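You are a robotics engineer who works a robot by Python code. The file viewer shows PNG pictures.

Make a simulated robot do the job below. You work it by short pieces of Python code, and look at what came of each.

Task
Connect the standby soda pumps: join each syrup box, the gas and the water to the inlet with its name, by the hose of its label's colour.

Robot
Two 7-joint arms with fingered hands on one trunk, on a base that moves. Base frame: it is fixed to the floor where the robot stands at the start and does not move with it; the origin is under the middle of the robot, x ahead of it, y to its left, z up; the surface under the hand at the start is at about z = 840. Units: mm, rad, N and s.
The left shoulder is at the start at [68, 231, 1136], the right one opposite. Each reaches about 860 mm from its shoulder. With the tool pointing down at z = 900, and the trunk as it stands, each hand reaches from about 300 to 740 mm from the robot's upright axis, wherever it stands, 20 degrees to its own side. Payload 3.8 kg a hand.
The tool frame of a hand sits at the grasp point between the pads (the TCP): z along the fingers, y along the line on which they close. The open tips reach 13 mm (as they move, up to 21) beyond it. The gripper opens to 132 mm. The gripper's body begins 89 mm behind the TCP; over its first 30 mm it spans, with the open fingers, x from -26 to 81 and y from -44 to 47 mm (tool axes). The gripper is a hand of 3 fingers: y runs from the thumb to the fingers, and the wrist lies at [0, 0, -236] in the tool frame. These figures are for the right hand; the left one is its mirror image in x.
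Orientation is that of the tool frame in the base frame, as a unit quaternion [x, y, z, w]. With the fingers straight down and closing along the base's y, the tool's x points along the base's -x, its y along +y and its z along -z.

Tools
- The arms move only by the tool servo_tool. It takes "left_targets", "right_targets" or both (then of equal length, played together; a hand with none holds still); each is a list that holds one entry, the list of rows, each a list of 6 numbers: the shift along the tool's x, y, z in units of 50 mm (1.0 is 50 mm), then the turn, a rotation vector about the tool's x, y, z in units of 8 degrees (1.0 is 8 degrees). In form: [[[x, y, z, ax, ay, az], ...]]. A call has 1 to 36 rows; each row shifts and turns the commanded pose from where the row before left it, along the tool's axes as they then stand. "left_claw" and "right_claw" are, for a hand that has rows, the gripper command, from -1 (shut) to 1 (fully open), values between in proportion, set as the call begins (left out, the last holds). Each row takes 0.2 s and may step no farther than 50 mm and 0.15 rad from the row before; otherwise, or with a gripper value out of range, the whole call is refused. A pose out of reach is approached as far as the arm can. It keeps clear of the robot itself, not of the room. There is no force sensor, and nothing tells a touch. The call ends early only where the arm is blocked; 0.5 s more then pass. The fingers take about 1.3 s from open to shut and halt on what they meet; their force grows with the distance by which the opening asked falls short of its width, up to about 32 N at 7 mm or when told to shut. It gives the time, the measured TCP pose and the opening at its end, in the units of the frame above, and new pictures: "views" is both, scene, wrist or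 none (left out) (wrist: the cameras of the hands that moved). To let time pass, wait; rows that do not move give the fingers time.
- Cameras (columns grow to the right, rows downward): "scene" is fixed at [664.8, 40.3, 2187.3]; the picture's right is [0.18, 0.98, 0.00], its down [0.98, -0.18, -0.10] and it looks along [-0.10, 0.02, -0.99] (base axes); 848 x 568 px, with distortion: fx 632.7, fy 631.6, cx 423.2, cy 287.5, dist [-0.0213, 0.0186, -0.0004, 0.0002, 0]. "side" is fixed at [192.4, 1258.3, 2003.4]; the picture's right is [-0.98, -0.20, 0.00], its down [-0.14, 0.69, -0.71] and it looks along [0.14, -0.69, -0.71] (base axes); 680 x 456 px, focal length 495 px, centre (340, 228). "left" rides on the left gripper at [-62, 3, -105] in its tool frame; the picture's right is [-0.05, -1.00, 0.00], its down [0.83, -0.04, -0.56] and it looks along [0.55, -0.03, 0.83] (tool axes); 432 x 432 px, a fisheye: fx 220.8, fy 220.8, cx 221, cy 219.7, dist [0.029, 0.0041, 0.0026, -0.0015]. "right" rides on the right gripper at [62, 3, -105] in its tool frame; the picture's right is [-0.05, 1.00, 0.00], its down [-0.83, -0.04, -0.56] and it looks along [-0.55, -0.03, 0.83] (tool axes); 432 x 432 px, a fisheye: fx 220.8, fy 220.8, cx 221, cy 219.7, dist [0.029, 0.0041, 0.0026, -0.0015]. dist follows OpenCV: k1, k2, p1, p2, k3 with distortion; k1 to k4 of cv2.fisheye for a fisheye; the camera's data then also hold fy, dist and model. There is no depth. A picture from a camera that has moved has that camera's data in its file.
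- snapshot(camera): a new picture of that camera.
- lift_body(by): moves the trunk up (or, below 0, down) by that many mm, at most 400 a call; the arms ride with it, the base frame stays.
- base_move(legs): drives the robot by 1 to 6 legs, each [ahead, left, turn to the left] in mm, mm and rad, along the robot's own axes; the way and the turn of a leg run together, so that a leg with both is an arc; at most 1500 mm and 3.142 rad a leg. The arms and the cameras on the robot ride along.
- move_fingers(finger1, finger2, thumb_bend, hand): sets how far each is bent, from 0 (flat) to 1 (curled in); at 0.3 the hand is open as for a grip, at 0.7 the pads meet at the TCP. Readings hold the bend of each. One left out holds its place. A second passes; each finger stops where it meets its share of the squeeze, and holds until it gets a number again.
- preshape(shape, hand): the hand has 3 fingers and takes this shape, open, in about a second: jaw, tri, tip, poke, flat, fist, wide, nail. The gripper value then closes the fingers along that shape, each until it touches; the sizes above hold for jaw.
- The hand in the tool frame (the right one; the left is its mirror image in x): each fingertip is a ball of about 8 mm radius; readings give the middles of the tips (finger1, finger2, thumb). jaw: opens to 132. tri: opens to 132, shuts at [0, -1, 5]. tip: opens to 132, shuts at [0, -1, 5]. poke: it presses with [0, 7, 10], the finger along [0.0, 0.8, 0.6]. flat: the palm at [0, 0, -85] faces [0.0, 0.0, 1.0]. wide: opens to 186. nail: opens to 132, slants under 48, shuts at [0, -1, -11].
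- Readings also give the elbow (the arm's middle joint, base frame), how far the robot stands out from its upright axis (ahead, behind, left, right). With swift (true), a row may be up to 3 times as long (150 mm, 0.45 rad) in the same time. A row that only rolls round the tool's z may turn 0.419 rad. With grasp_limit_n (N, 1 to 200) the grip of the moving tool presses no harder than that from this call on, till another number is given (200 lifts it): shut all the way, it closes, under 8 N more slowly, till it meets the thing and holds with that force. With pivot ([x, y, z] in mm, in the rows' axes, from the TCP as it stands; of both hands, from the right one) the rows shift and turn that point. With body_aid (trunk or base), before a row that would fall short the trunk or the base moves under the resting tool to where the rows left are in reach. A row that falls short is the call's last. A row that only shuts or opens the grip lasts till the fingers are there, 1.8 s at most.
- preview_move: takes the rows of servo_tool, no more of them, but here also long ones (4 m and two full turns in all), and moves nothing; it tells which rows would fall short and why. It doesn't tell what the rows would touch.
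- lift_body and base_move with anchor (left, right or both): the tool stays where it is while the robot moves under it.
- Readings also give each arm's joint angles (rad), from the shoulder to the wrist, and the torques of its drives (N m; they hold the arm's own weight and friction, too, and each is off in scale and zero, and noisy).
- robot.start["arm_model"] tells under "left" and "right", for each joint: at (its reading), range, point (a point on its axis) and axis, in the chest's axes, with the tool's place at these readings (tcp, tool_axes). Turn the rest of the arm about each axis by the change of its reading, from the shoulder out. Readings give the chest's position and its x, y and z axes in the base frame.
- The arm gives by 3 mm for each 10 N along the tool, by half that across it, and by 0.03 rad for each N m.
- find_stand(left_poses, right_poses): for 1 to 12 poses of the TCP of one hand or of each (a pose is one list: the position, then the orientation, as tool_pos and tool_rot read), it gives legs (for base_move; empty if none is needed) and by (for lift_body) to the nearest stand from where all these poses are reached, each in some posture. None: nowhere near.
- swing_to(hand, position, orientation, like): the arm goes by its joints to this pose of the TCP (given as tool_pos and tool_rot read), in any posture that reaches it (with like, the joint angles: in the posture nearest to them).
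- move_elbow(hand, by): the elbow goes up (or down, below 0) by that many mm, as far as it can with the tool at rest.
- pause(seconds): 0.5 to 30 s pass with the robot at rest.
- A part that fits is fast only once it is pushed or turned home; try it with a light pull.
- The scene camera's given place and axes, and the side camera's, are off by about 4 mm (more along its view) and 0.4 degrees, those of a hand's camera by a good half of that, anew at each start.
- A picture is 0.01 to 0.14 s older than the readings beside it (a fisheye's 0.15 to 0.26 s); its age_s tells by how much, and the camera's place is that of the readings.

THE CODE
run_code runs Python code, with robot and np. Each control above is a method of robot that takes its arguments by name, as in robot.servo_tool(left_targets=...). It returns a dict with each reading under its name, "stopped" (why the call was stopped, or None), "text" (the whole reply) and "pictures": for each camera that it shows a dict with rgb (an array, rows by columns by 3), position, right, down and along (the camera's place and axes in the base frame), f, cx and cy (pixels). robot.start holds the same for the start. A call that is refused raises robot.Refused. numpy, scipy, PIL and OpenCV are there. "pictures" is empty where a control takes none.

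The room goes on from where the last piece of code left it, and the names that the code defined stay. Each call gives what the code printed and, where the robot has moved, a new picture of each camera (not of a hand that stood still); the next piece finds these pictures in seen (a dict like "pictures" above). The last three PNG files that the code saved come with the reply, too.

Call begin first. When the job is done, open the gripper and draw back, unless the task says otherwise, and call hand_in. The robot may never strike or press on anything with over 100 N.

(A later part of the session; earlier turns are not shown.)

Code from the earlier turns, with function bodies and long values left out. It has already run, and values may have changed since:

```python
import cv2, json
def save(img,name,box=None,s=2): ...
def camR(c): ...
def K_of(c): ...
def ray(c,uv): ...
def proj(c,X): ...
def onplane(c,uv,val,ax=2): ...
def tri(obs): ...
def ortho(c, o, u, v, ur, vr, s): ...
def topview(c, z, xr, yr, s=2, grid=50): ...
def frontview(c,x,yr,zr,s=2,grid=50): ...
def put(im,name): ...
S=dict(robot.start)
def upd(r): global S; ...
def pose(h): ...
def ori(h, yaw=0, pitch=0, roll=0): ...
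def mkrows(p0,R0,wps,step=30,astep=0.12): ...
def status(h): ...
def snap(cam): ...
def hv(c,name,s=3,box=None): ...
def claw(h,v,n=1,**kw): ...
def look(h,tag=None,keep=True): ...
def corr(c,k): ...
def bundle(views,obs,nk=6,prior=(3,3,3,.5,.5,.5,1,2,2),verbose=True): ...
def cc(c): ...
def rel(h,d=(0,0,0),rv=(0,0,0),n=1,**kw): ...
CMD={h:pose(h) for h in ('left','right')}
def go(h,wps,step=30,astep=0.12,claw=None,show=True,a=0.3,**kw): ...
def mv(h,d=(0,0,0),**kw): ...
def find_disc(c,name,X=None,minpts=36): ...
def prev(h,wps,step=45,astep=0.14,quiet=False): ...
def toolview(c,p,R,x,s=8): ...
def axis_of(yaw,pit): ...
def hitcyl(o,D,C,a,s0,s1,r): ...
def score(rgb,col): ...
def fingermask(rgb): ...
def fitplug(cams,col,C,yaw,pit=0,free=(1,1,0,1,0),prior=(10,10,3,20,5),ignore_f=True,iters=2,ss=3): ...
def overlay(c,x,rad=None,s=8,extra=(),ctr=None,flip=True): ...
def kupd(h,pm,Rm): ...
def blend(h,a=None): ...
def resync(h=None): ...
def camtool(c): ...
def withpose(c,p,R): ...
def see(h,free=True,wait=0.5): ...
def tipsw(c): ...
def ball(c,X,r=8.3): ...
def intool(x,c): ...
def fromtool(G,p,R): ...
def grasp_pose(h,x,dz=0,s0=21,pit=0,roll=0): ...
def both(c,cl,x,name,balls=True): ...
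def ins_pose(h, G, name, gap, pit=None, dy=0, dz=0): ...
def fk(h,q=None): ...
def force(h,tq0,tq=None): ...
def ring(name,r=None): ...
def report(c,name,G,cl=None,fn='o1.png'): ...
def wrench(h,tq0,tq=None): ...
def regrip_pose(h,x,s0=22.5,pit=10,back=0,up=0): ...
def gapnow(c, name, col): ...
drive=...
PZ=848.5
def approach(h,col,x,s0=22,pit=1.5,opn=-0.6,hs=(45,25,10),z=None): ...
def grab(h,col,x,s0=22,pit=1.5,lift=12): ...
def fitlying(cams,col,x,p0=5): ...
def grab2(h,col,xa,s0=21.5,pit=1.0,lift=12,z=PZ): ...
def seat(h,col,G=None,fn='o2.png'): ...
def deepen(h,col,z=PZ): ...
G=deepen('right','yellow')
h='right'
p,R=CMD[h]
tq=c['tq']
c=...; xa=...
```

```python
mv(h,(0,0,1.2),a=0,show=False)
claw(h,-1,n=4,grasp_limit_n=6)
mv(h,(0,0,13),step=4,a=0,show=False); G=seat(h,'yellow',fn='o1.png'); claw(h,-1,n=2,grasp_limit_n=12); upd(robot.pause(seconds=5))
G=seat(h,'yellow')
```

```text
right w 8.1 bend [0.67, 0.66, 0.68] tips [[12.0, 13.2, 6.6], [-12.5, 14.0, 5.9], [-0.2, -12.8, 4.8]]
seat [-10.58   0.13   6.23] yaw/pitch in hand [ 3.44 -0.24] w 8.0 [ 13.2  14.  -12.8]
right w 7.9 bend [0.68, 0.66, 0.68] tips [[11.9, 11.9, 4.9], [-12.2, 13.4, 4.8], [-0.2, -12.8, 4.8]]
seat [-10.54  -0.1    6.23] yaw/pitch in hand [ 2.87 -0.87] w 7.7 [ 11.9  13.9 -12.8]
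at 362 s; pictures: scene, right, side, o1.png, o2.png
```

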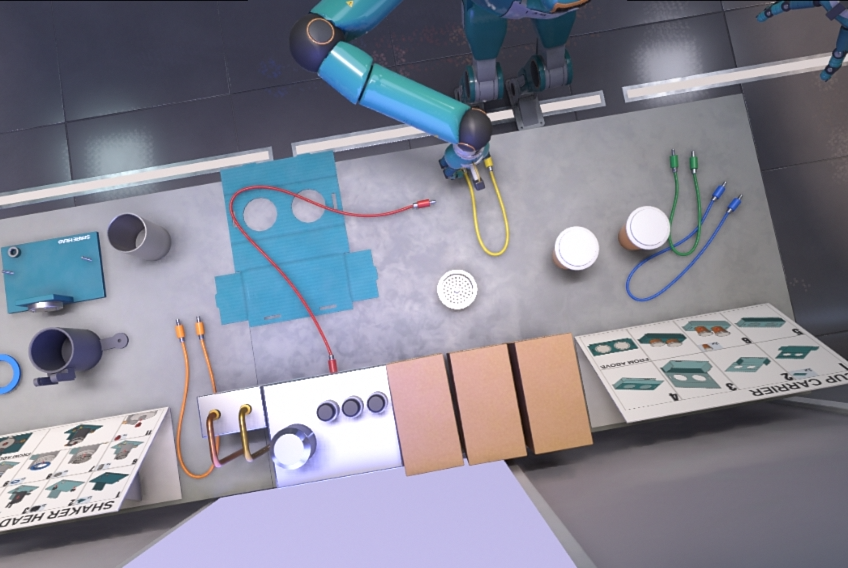

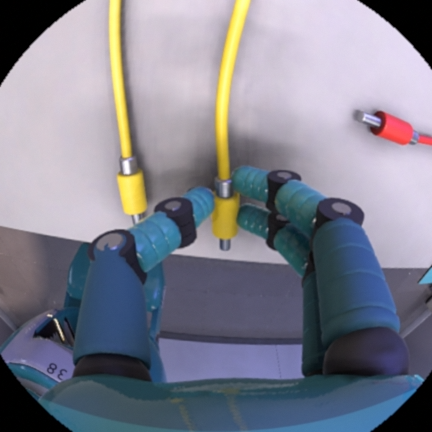

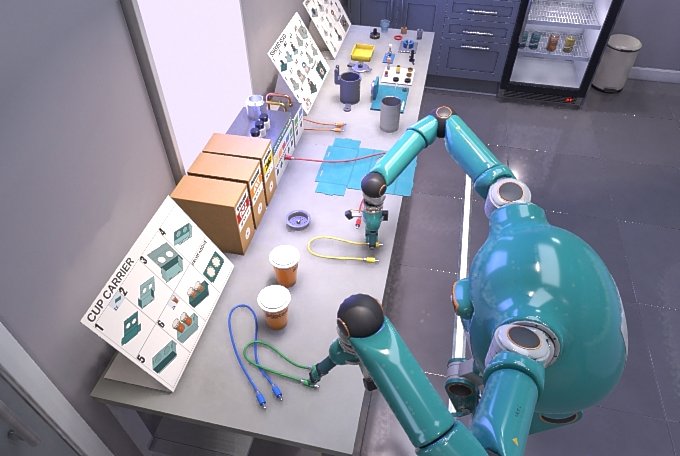

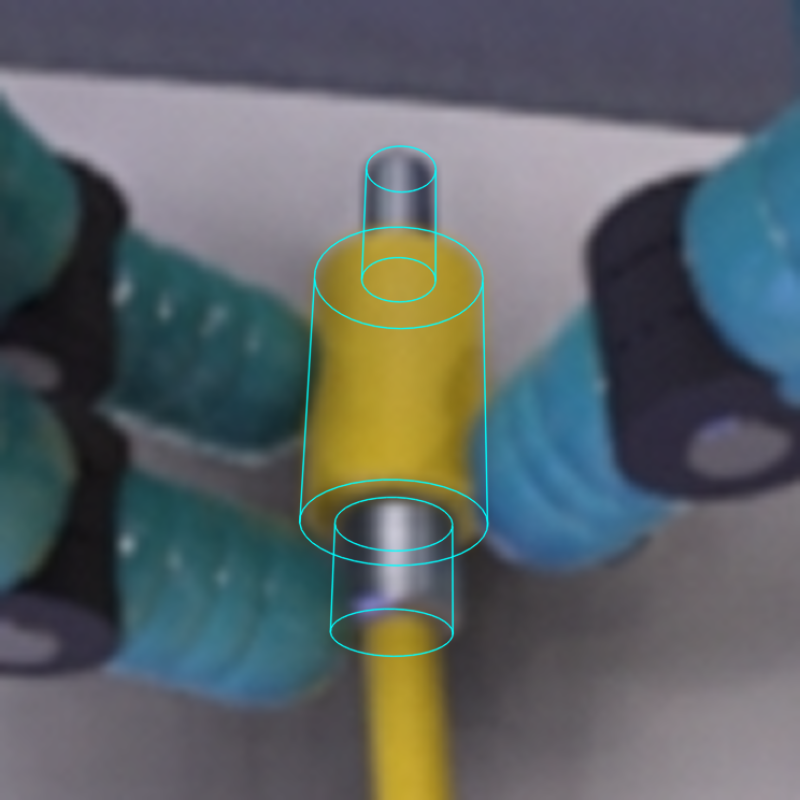

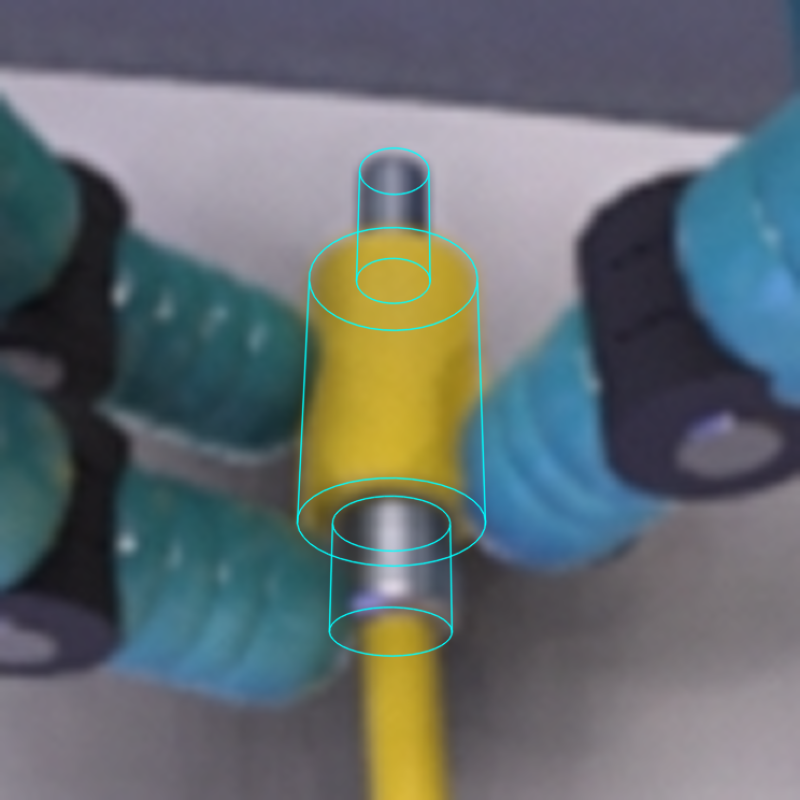

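```python
p,R=CMD[h]
wp=[([p[0],p[1],905],R),([325,130,915],ori(h,-125,0)),([390,80,915],ori(h,-75,0)),([450,50,915],ori(h,-35,0))]
if prev(h,wp):
    go(h,wp,step=12,astep=0.08); G=seat(h,'yellow',G)
```

```text
19 rows: every row is in reach
right pos [449.1  51.4 913.6] yaw/roll/pitch [-34.69   0.11  -0.03] w 7.6 q [ 1.86  1.34 -1.45  1.29  1.78 -1.49 -0.62] elbow [163.4, -22.2, 1167.4] t 368.8
seat [-10.25  -0.1    6.23] yaw/pitch in hand [ 2.91 -4.41] w 7.6 [ 11.9  13.9 -12.8]
at 369 s; pictures: scene, right, side, o2.png
```

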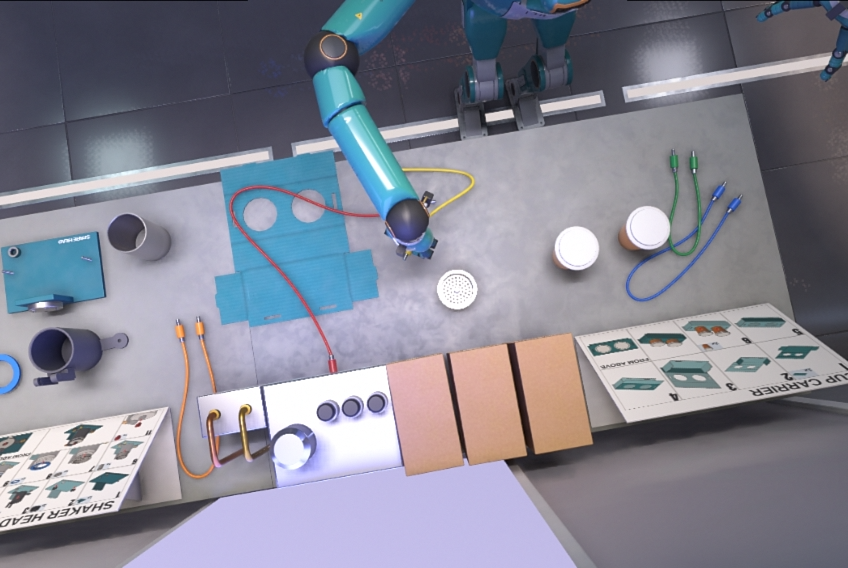

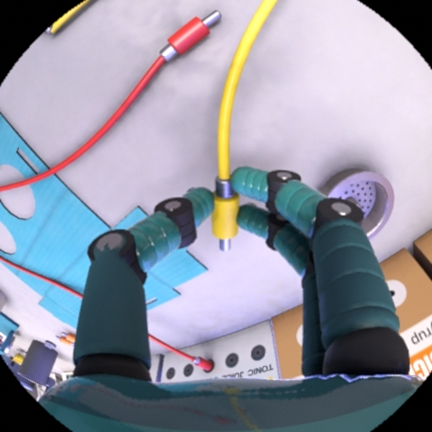

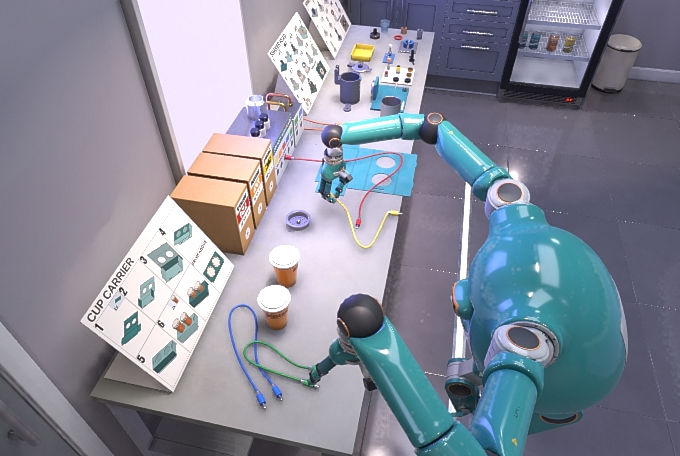

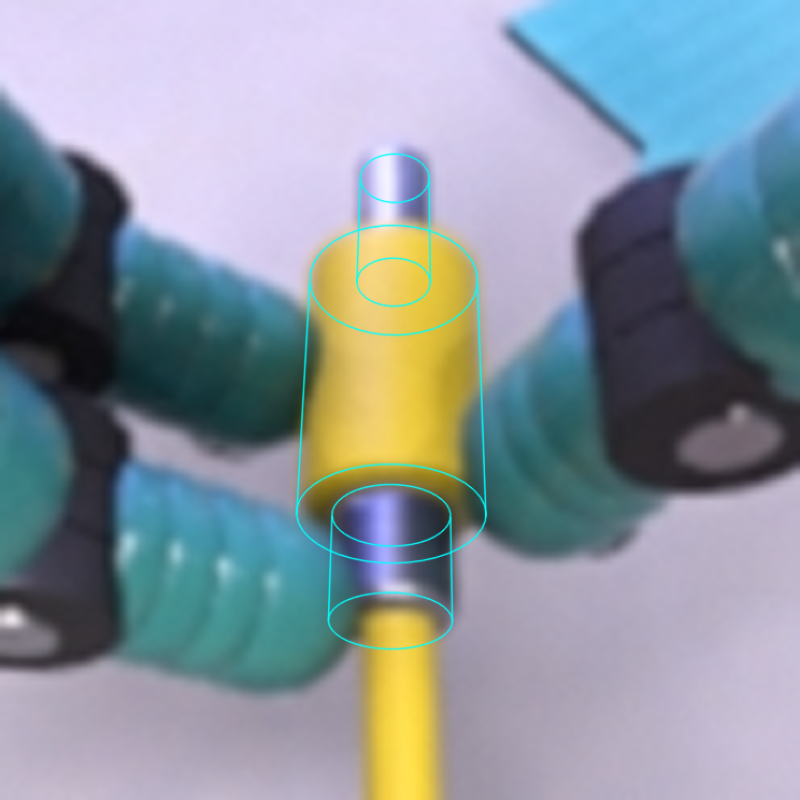

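```python
wp=[([410,120,1050],ori(h,-35,0)),([410,120,1200],ori(h,-20,0))]
if prev(h,wp):
    go(h,wp,step=12,astep=0.08); G=seat(h,'yellow',G)
    s=snap('side'); save(s['rgb'],'side.png',box=(250,80,470,300),s=4)
```

```text
8 rows: every row is in reach
right pos [ 411.6  119.4 1199.8] yaw/roll/pitch [-20.28  -0.04  -0.23] w 0.1 q [ 2.47  1.2  -1.55  1.03  1.93 -2.02 -0.82] elbow [161.3, 43.9, 1297.5] t 375.3
seat [-1.72 -1.76  6.25] yaw/pitch in hand [  5.06 -52.61] w 0.1 [ 2.4  3.8 -2.9]
at 380 s; pictures: scene, right, side, o2.png, side.png
```

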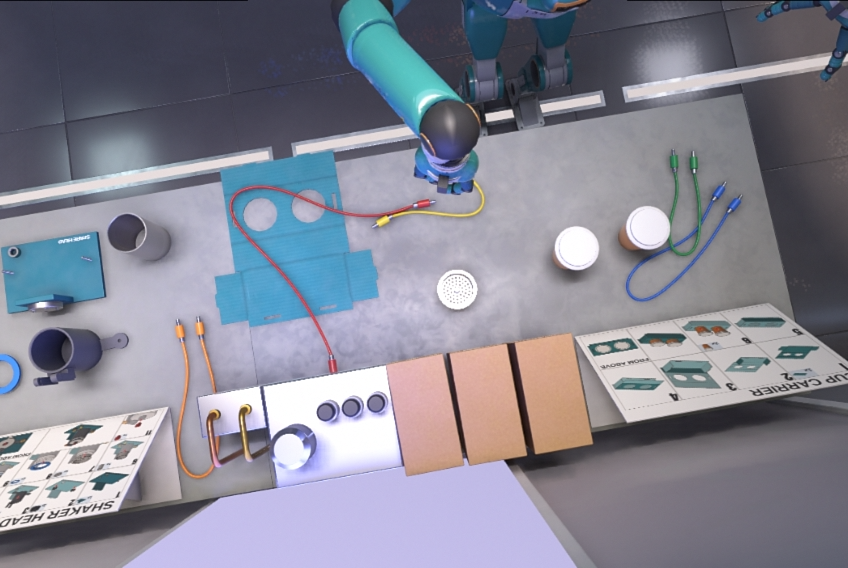

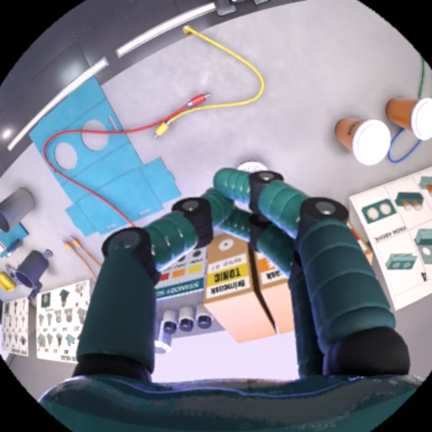

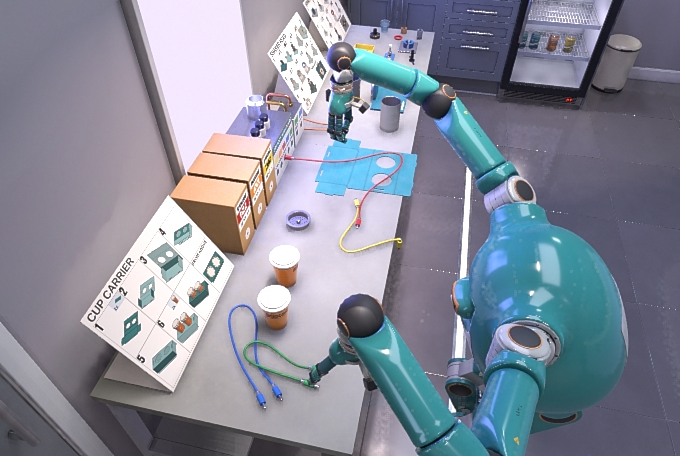

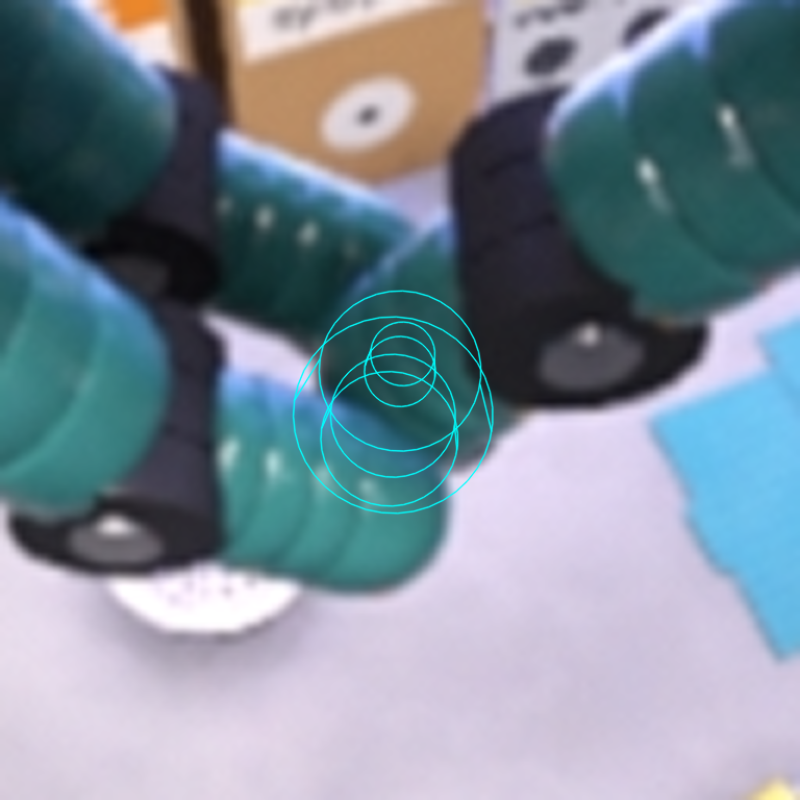

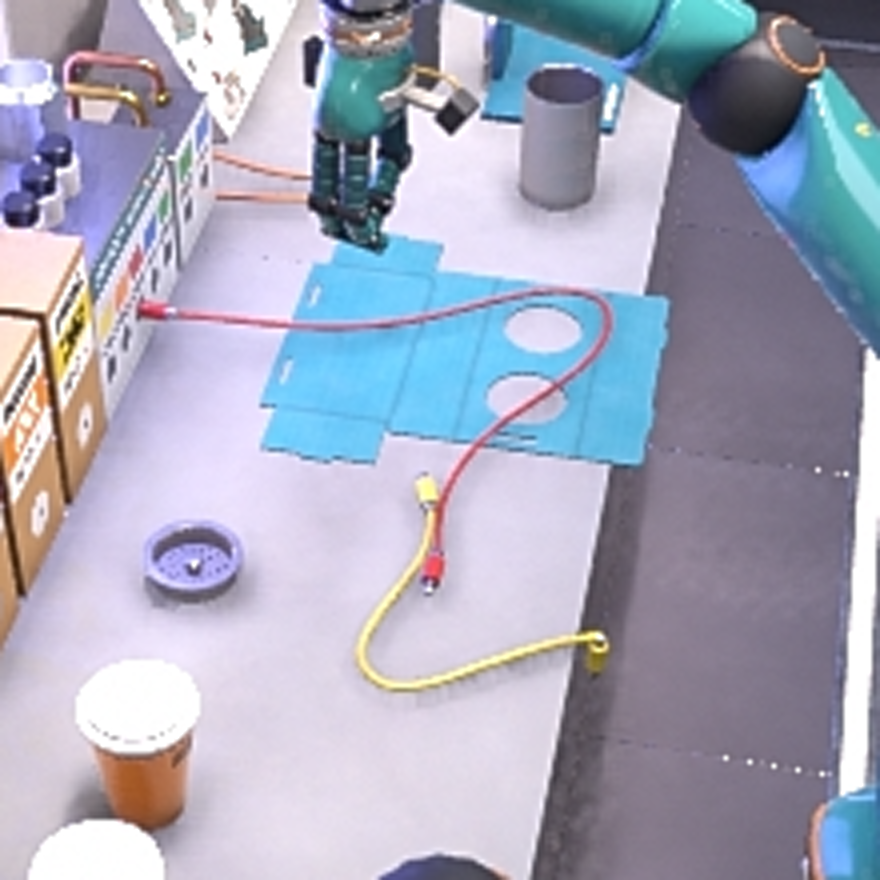

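```python
upd(robot.preshape(shape='nail',hand='right'))
go('right',[([430,200,1080],ori('right',-20,0))],claw=-0.6,grasp_limit_n=5)
drive([[0,-365,0],[70,0,0]])
status('right'); status('left')
wp=[([440,-60,1000],ori('right',-90,0))]
if prev('right',wp): go('right',wp)
c=see('right'); print(c['tips'],S['right_gripper_width'])
s=snap('scene'); put(topview(s,846,(150,700),(-350,350),s=2),'top.png')
put(topview(c,848,(300,500),(-100,140),s=5,grid=20),'top2.png')
```

```text
right pos [ 429.8  203.6 1079.2] yaw/roll/pitch [-20.28  -0.13  -0.09] w 51.1 q [ 2.35  1.16 -1.67  1.34  2.01 -1.68 -0.57] elbow [181.0, 47.4, 1274.9] t 382.8
base [-67.5, 89.8, -0.002] chest [-33.9, 88.4, 1113.1]
right pos [ 498.1 -158.6 1078.5] yaw/roll/pitch [-20.15  -0.25  -0.07] w 26.3 q [ 2.35  1.16 -1.67  1.34  2.01 -1.68 -0.57] elbow [248.3, -313.8, 1270.9] t 388.4
left pos [ 335.5  417.6 1127.1] yaw/roll/pitch [-60.    -0.25  10.34] w 131.9 q [ 2.    1.78 -1.    1.91 -1.02  1.81  1.28] elbow [101.2, 614.9, 1230.5] t 388.4
9 rows: every row is in reach
right pos [ 438.4  -57.8 1000.1] yaw/roll/pitch [-90.16   0.16   0.16] w 26.3 q [ 2.4   1.09 -1.82  1.72  2.05 -1.38  0.99] elbow [256.9, -293.7, 1281.4] t 390.9
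[[ 12.4  20.6 -10.6]
 [-11.5  20.9 -11.1]
 [ -0.7 -22.1 -12.1]] 26.3
at 391 s; pictures: scene, right, left, side, top.png, top2.png
```

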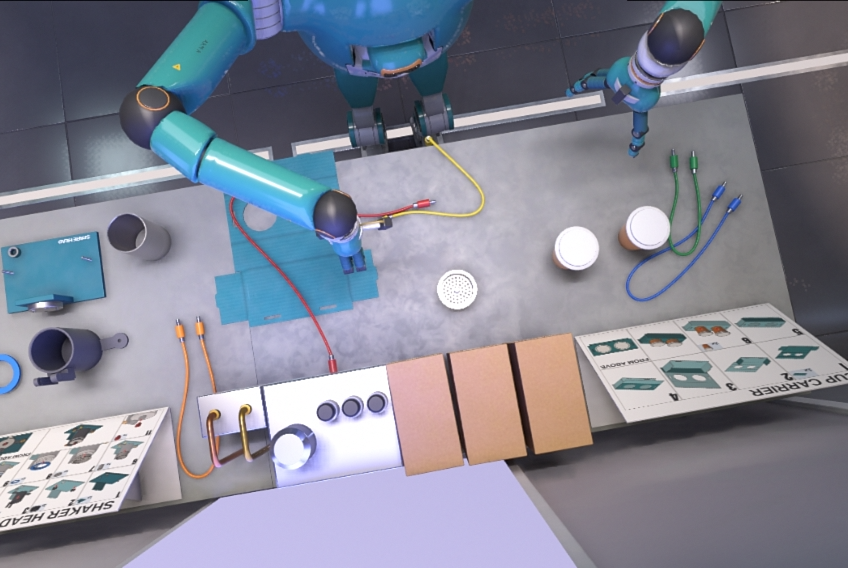

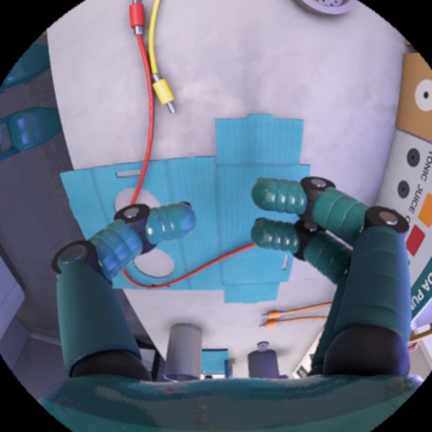

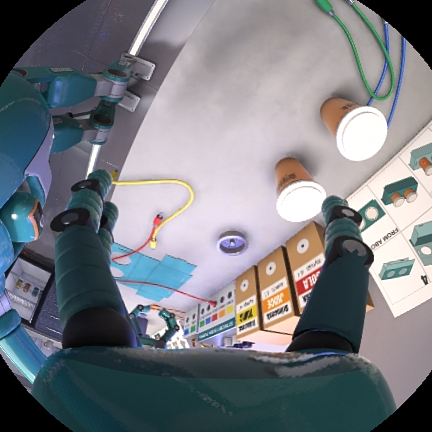

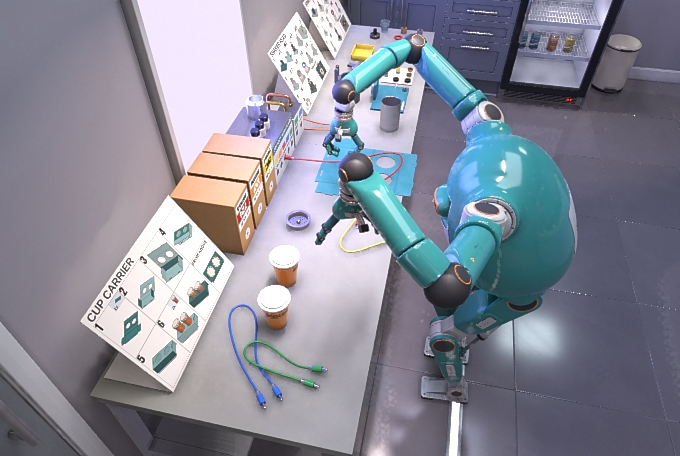

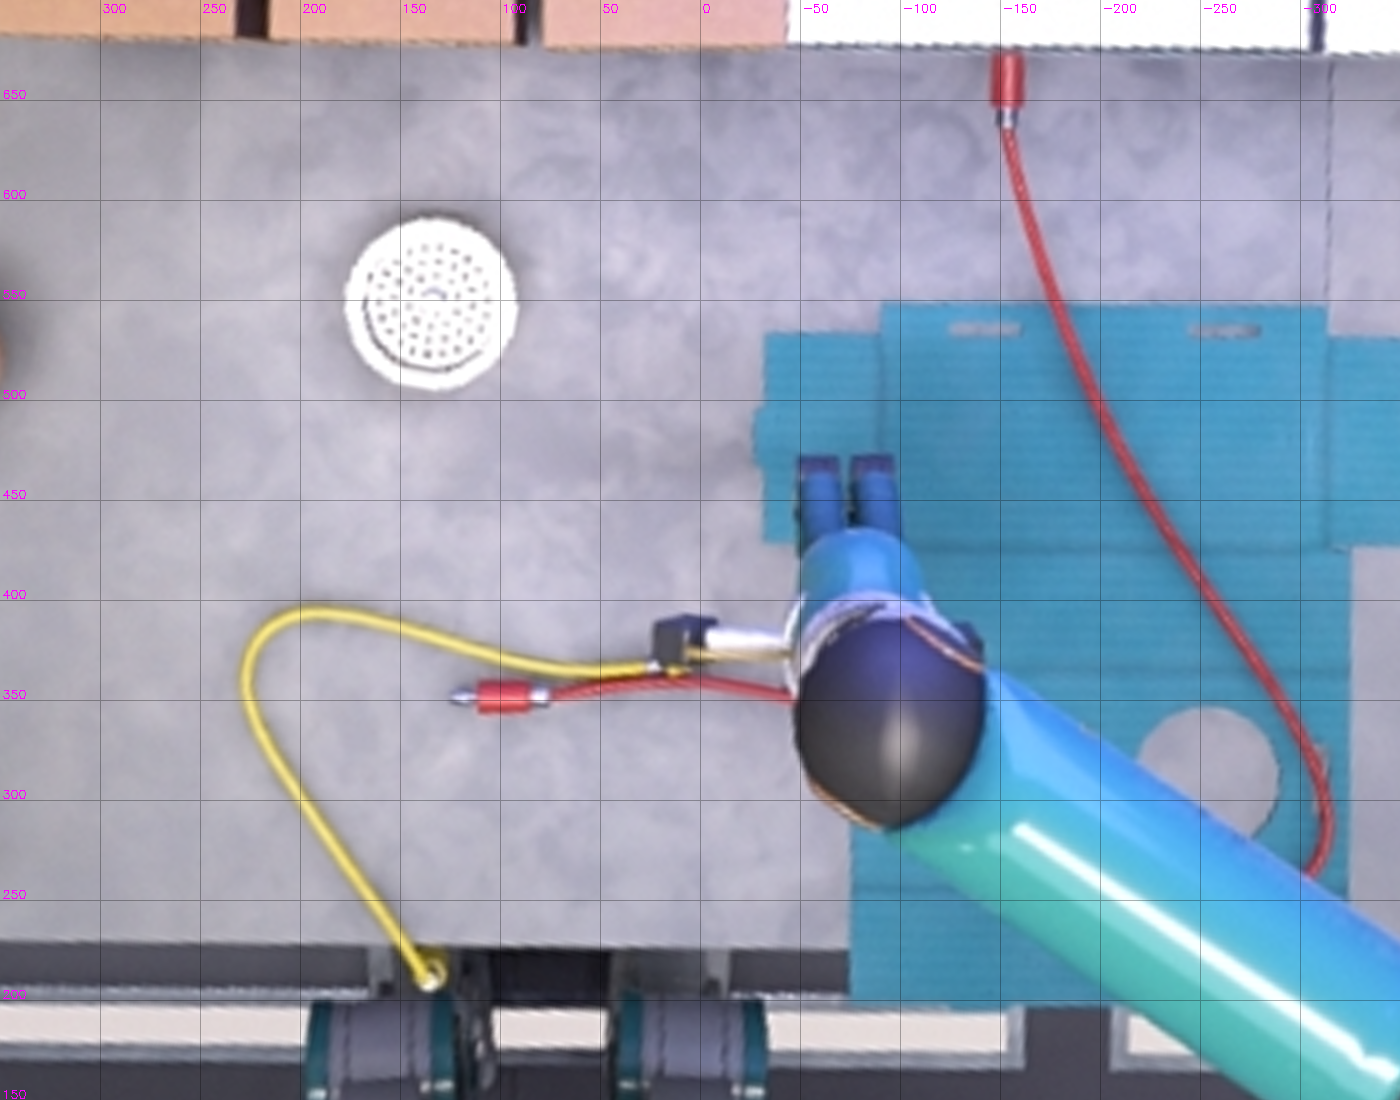

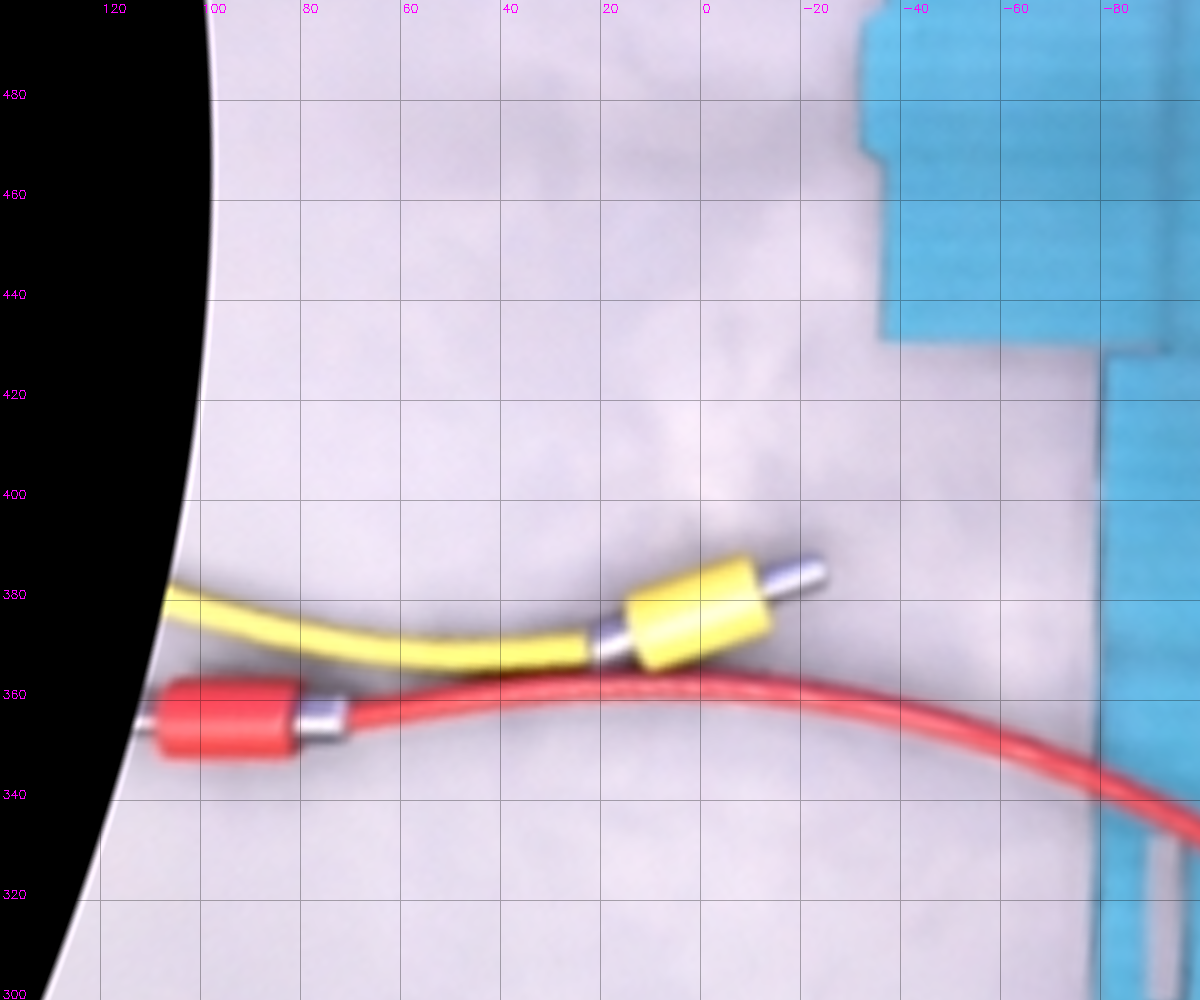

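```python
claw('right',-0.8,n=4)
wp=[([430,260,1060],ori('left',-90,30)),([438,40,1010],ori('left',-90,50))]
if prev('left',wp): go('left',wp)
c=see('right'); cl=see('left'); print(c['tips'],S['right_gripper_width'])
p,R=CMD['right']
def toolview2(c,p,R,x,tips,s=8):
    im=ortho(c,p+R.apply([x,0,0]),R.apply([0,-1,0]),R.apply([0,0,1]),(-85,85),(-70,20),s).copy()
    for a in range(-80,90,10): cv2.line(im,(int((a+85)*s),0),(int((a+85)*s),im.shape[0]),(255,255,0) if a==0 else (90,90,90),1); cv2.putText(im,str(-a),(int((a+85)*s)+2,12),0,0.4,(255,0,255),1)
    for b in range(-60,20,10): cv2.line(im,(0,int((b+70)*s)),(im.shape[1],int((b+70)*s)),(255,255,0) if b==0 else (90,90,90),1); cv2.putText(im,str(b),(2,int((b+70)*s)-2),0,0.4,(255,0,255),1)
    for t in tips: cv2.circle(im,(int((85-t[1])*s),int((t[2]+70)*s)),int(7.5*s),(255,0,0),1)
    return im
put(toolview2(cl,p,R,8,c['tips']),'fing.png')
```

```text
right w 12.7 bend [0.71, 0.72, 0.56] tips [[11.8, 15.0, -11.3], [-11.6, 13.8, -11.4], [0.2, -16.1, -12.5]]
11 rows: every row is in reach
left pos [ 437.7   40.  1010.7] yaw/roll/pitch [-90.22   0.1   49.69] w 131.9 q [ 1.75  0.99 -1.08  1.77 -1.15  0.91  1.06] elbow [293.0, 482.5, 1127.5] t 396.7
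[[ 11.8  15.  -11.3]
 [-11.6  13.8 -11.4]
 [  0.2 -16.1 -12.5]] 12.7
at 398 s; pictures: scene, right, left, side, fing.png
```

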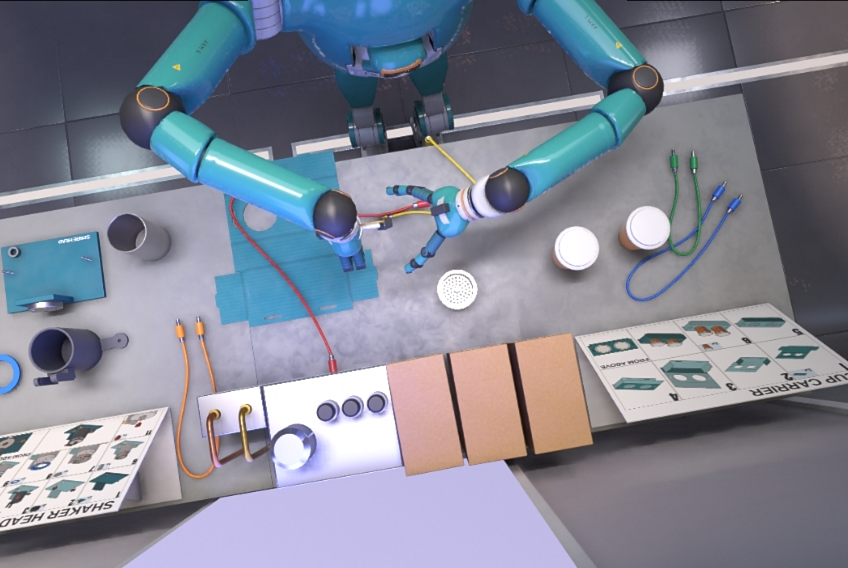

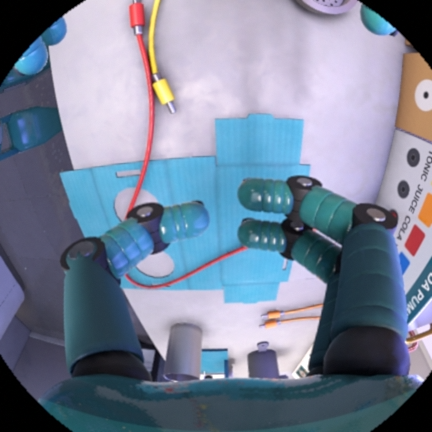

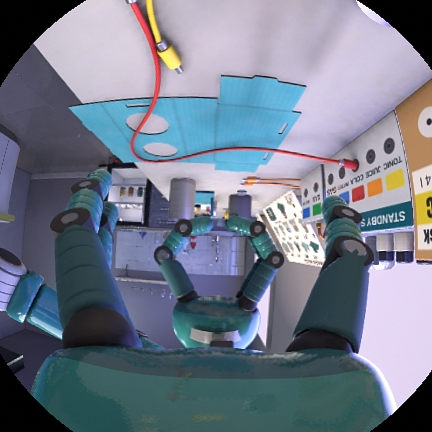

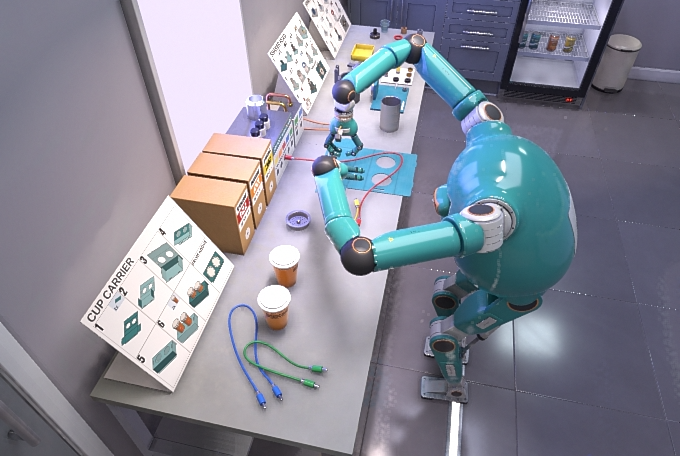

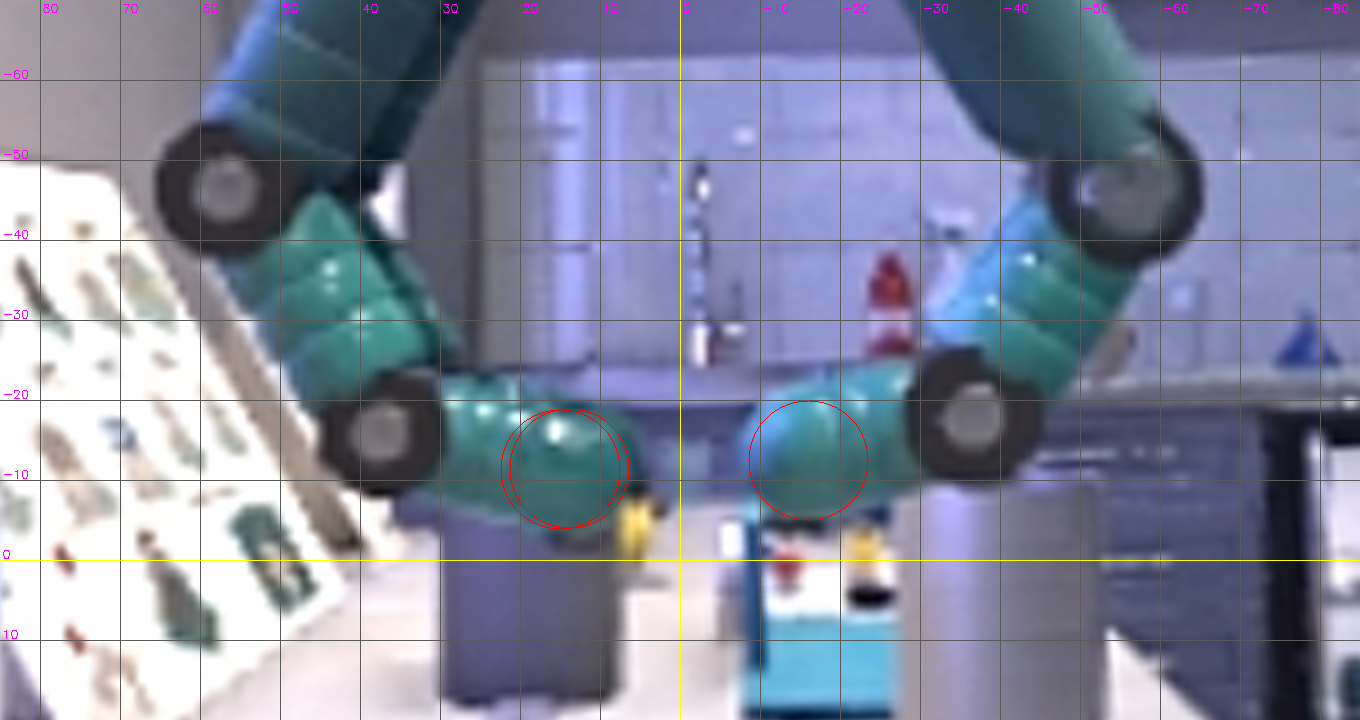

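```python
status('right'); status('left')
go('left',[([430,260,1090],ori('left',-90,30)),([330,480,1150],ori('left',-60,10))])
HZ=844.0
def hosepoint(c,col,xy,rad=14,z=HZ):
    s=4; xy=np.array(xy,float)[:2]
    for it in range(3):
        im=ortho(c,[xy[0],xy[1],z],[1,0,0],[0,1,0],(-rad-6,rad+6),(-rad-6,rad+6),s)
        m=score(im,col)>0.5; yy,xx=np.mgrid[:m.shape[0],:m.shape[1]]; P=np.c_[xx.ravel(),yy.ravel()]/s-(rad+6)
        P=P[m.ravel()&(np.hypot(*P.T)<rad)]
        if len(P)<50: return None
        mu=P.mean(0); w,V=np.linalg.eigh(np.cov(P.T)); t=V[:,1]; nrm=V[:,0]
        a=(P-mu)@t; b=(P-mu)@nrm; q=np.polyfit(a,b,2); a0=-mu@t
        xy=xy+mu+a0*t+np.polyval(q,a0)*nrm
    return np.r_[xy,z],np.degrees(np.arctan2(t[1],t[0]))
def near_ang(a,ref): return ref+((a-ref+90)%180-90)
wp=[([420,120,1000],ori('right',-70,0)),([385,213,920],ori('right',-55,0))]
if prev('right',wp):
    go('right',wp,claw=-0.66); c=see('right')
    P,a=hosepoint(c,'yellow',[383,215]); a=near_ang(a,-55); print(P,a)
    put(topview(c,HZ,(280,460),(120,300),s=5,grid=20),'top.png')
```

```text
right pos [ 438.6  -58.3 1000.3] yaw/roll/pitch [-89.92   0.16   0.16] w 12.7 q [ 2.41  1.09 -1.82  1.72  2.05 -1.38  0.99] elbow [258.9, -290.6, 1279.1] t 397.7
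left pos [ 437.7   40.1 1010.8] yaw/roll/pitch [-90.22   0.1   49.69] w 131.9 q [ 1.75  0.99 -1.08  1.77 -1.15  0.91  1.06] elbow [292.6, 481.8, 1127.4] t 397.7
left pos [ 330.1  479.5 1147.4] yaw/roll/pitch [-59.63  -0.13  10.39] w 131.9 q [ 1.92  1.86 -0.92  1.78 -1.03  1.9   1.1 ] elbow [74.3, 624.9, 1226.2] t 401.6
8 rows: every row is in reach
right pos [386.2 213.2 922.2] yaw/roll/pitch [-54.92   0.15   0.05] w 21.1 q [ 2.33  0.34 -1.71  1.35  2.03 -1.26  0.77] elbow [307.0, -64.9, 1234.8] t 404.4
[383.61 216.03 844.  ] -30.892878806504996
at 405 s; pictures: scene, right, left, side, top.png
```

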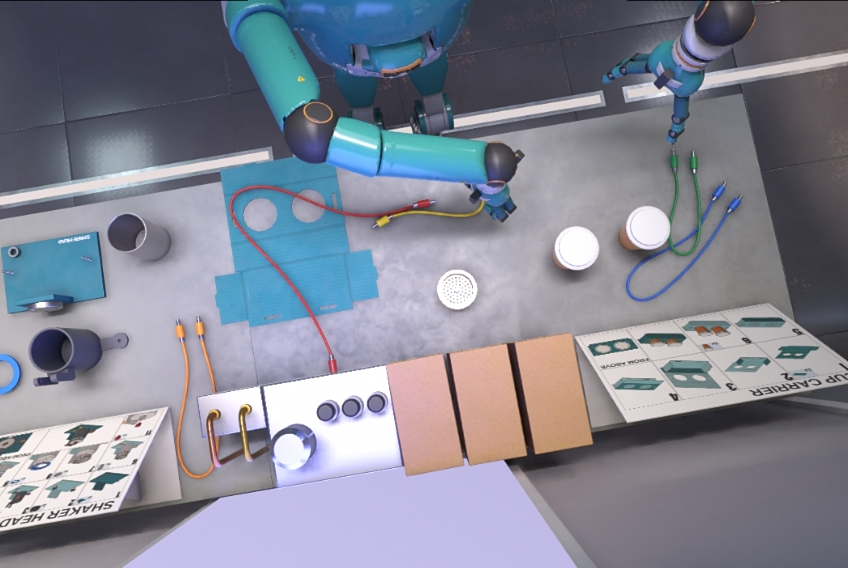

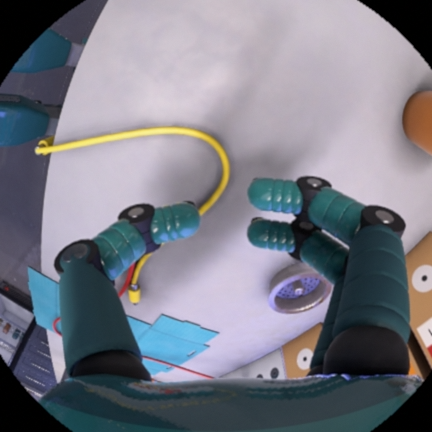

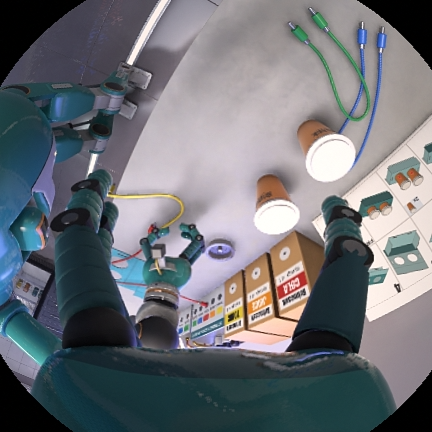

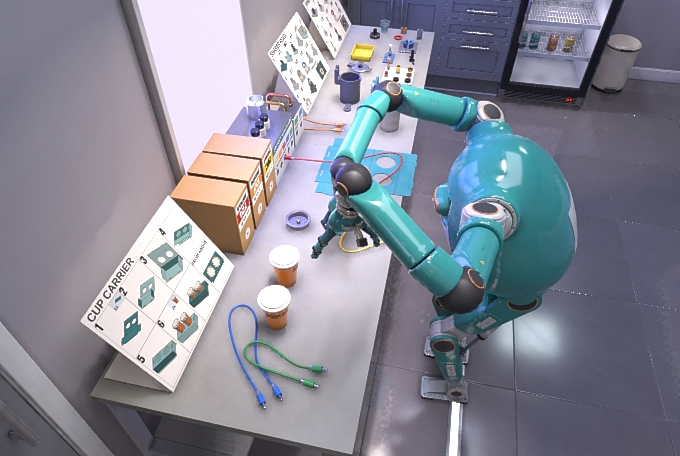

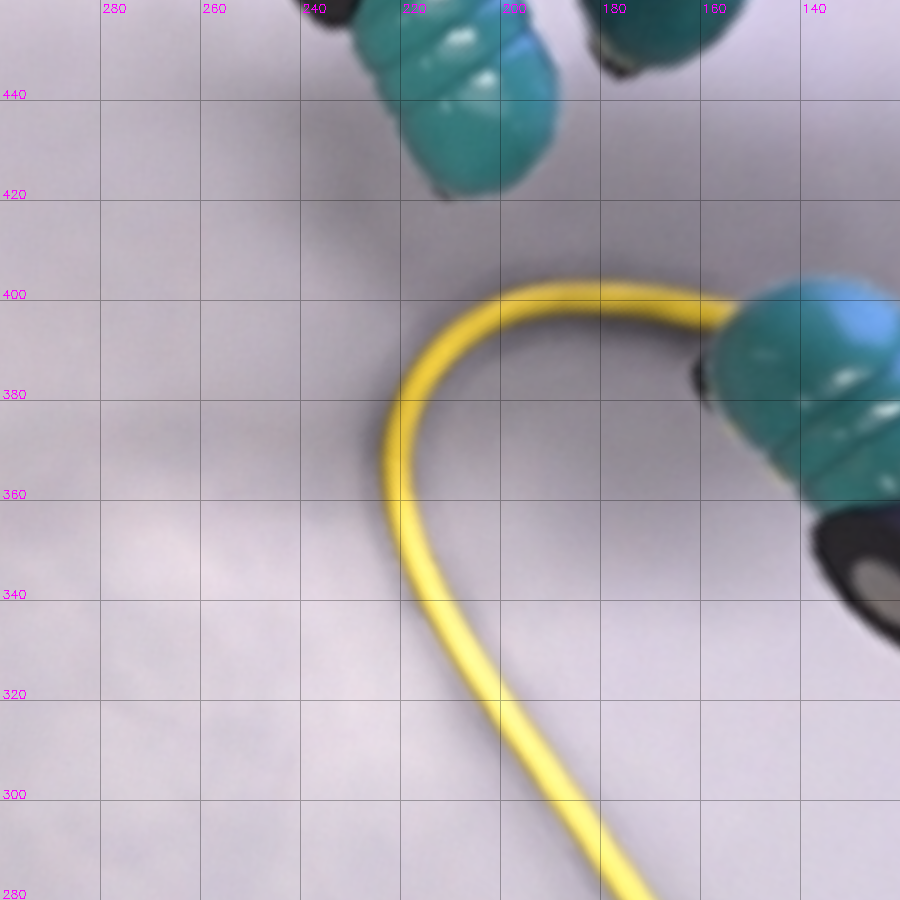

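```python
def hosegrab(h,col,P,a,z0=841.0):
    R=ori(h,a,0)
    go(h,[([P[0],P[1],z0+30],R)],claw=-0.7,step=12,show=False); c=see(h)
    o=hosepoint(c,col,P,z=z0+3)
    if o: P=o[0]; a=near_ang(o[1],a); R=ori(h,a,0); print('hose',P,a)
    go(h,[([P[0],P[1],z0+9],R)],step=6,show=False); c=see(h); tq=c['tq']
    for dz in (5,3.5,2,0.5,-1,-2.5):
        go(h,[([P[0],P[1],z0+dz],R)],step=3,a=0,show=False); c=see(h,free=False); F=force(h,tq); print(dz,'F',F,'z',c['tp'][0][2].round(1))
        if F[2]<-2.5: break
    claw(h,-1,n=6,grasp_limit_n=5)
    mv(h,(0,0,24),step=8,a=0,show=False); c=see(h); print('w',S[h+'_gripper_width'],c['tips'])
    save(c['rgb'][::-1,::-1][130:330,110:310].copy(),'o2.png',s=4)
    return P,a
P,a=hosegrab('right','yellow',P,a)
```

```text
hose [383.82 216.4  844.  ] -28.15077711042227
5 F [-0.36  0.12 -0.2 ] z 845.7
3.5 F [-0.69  0.47 -0.85] z 844.0
2 F [-0.2  -0.28 -0.04] z 842.4
0.5 F [-0.6   0.41 -0.24] z 841.0
-1 F [-0.36  0.28 -1.17] z 839.7
-2.5 F [-0.17  0.22 -0.57] z 838.1
right w 0.0 bend [0.75, 0.75, 0.86] tips [[12.4, 4.5, -9.7], [-12.0, 5.4, -9.2], [0.2, -10.2, -10.5]]
w 0.0 [[ 12.4   4.5  -9.7]
 [-12.    5.4  -9.2]
 [  0.2 -10.2 -10.5]]
at 419 s; pictures: scene, right, side, o2.png
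```

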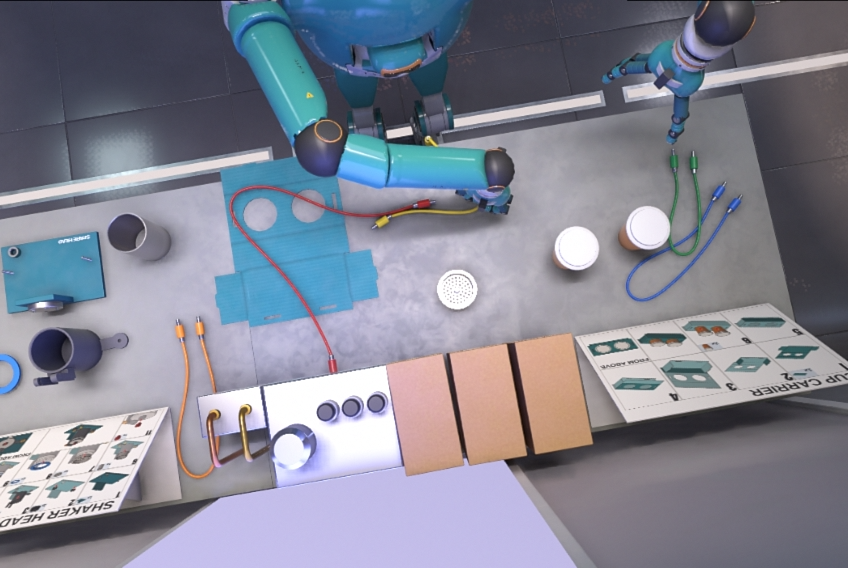

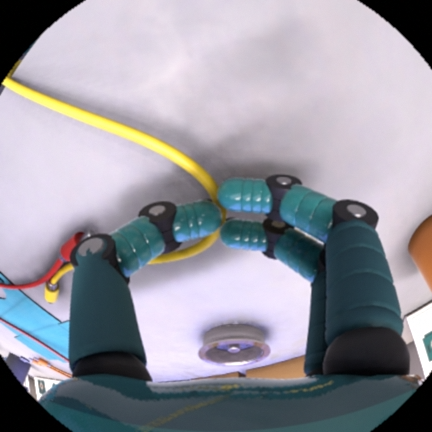

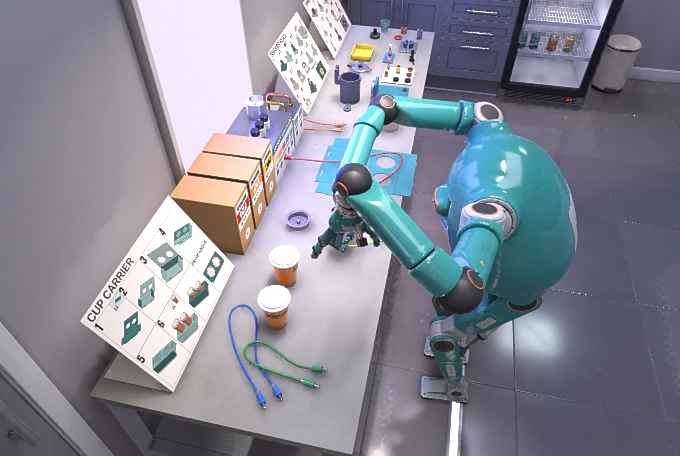

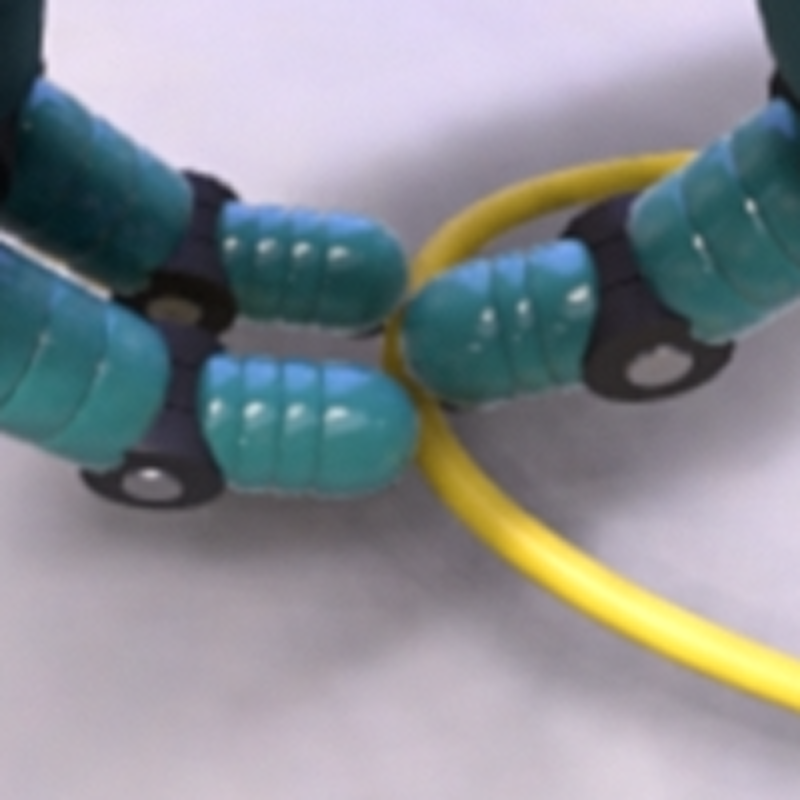

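```python
go('right',[([440,232,875],ori('right',-40,0)),([470,228,890],ori('right',-55,0))],step=6)
c=see('right'); print(c['tips'])
s=snap('scene'); put(topview(s,846,(150,700),(-350,450),s=2),'top.png')
```

```text
right pos [469.2 228.4 890.9] yaw/roll/pitch [-54.77  -0.1    0.05] w 0.0 q [ 2.2   0.14 -1.69  0.82  2.   -1.38  0.45] elbow [306.8, -16.9, 1170.3] t 422.7
[[ 12.4   4.5  -9.7]
 [-12.    5.4  -9.2]
 [  0.2 -10.2 -10.5]]
at 423 s; pictures: scene, right, side, top.png
```

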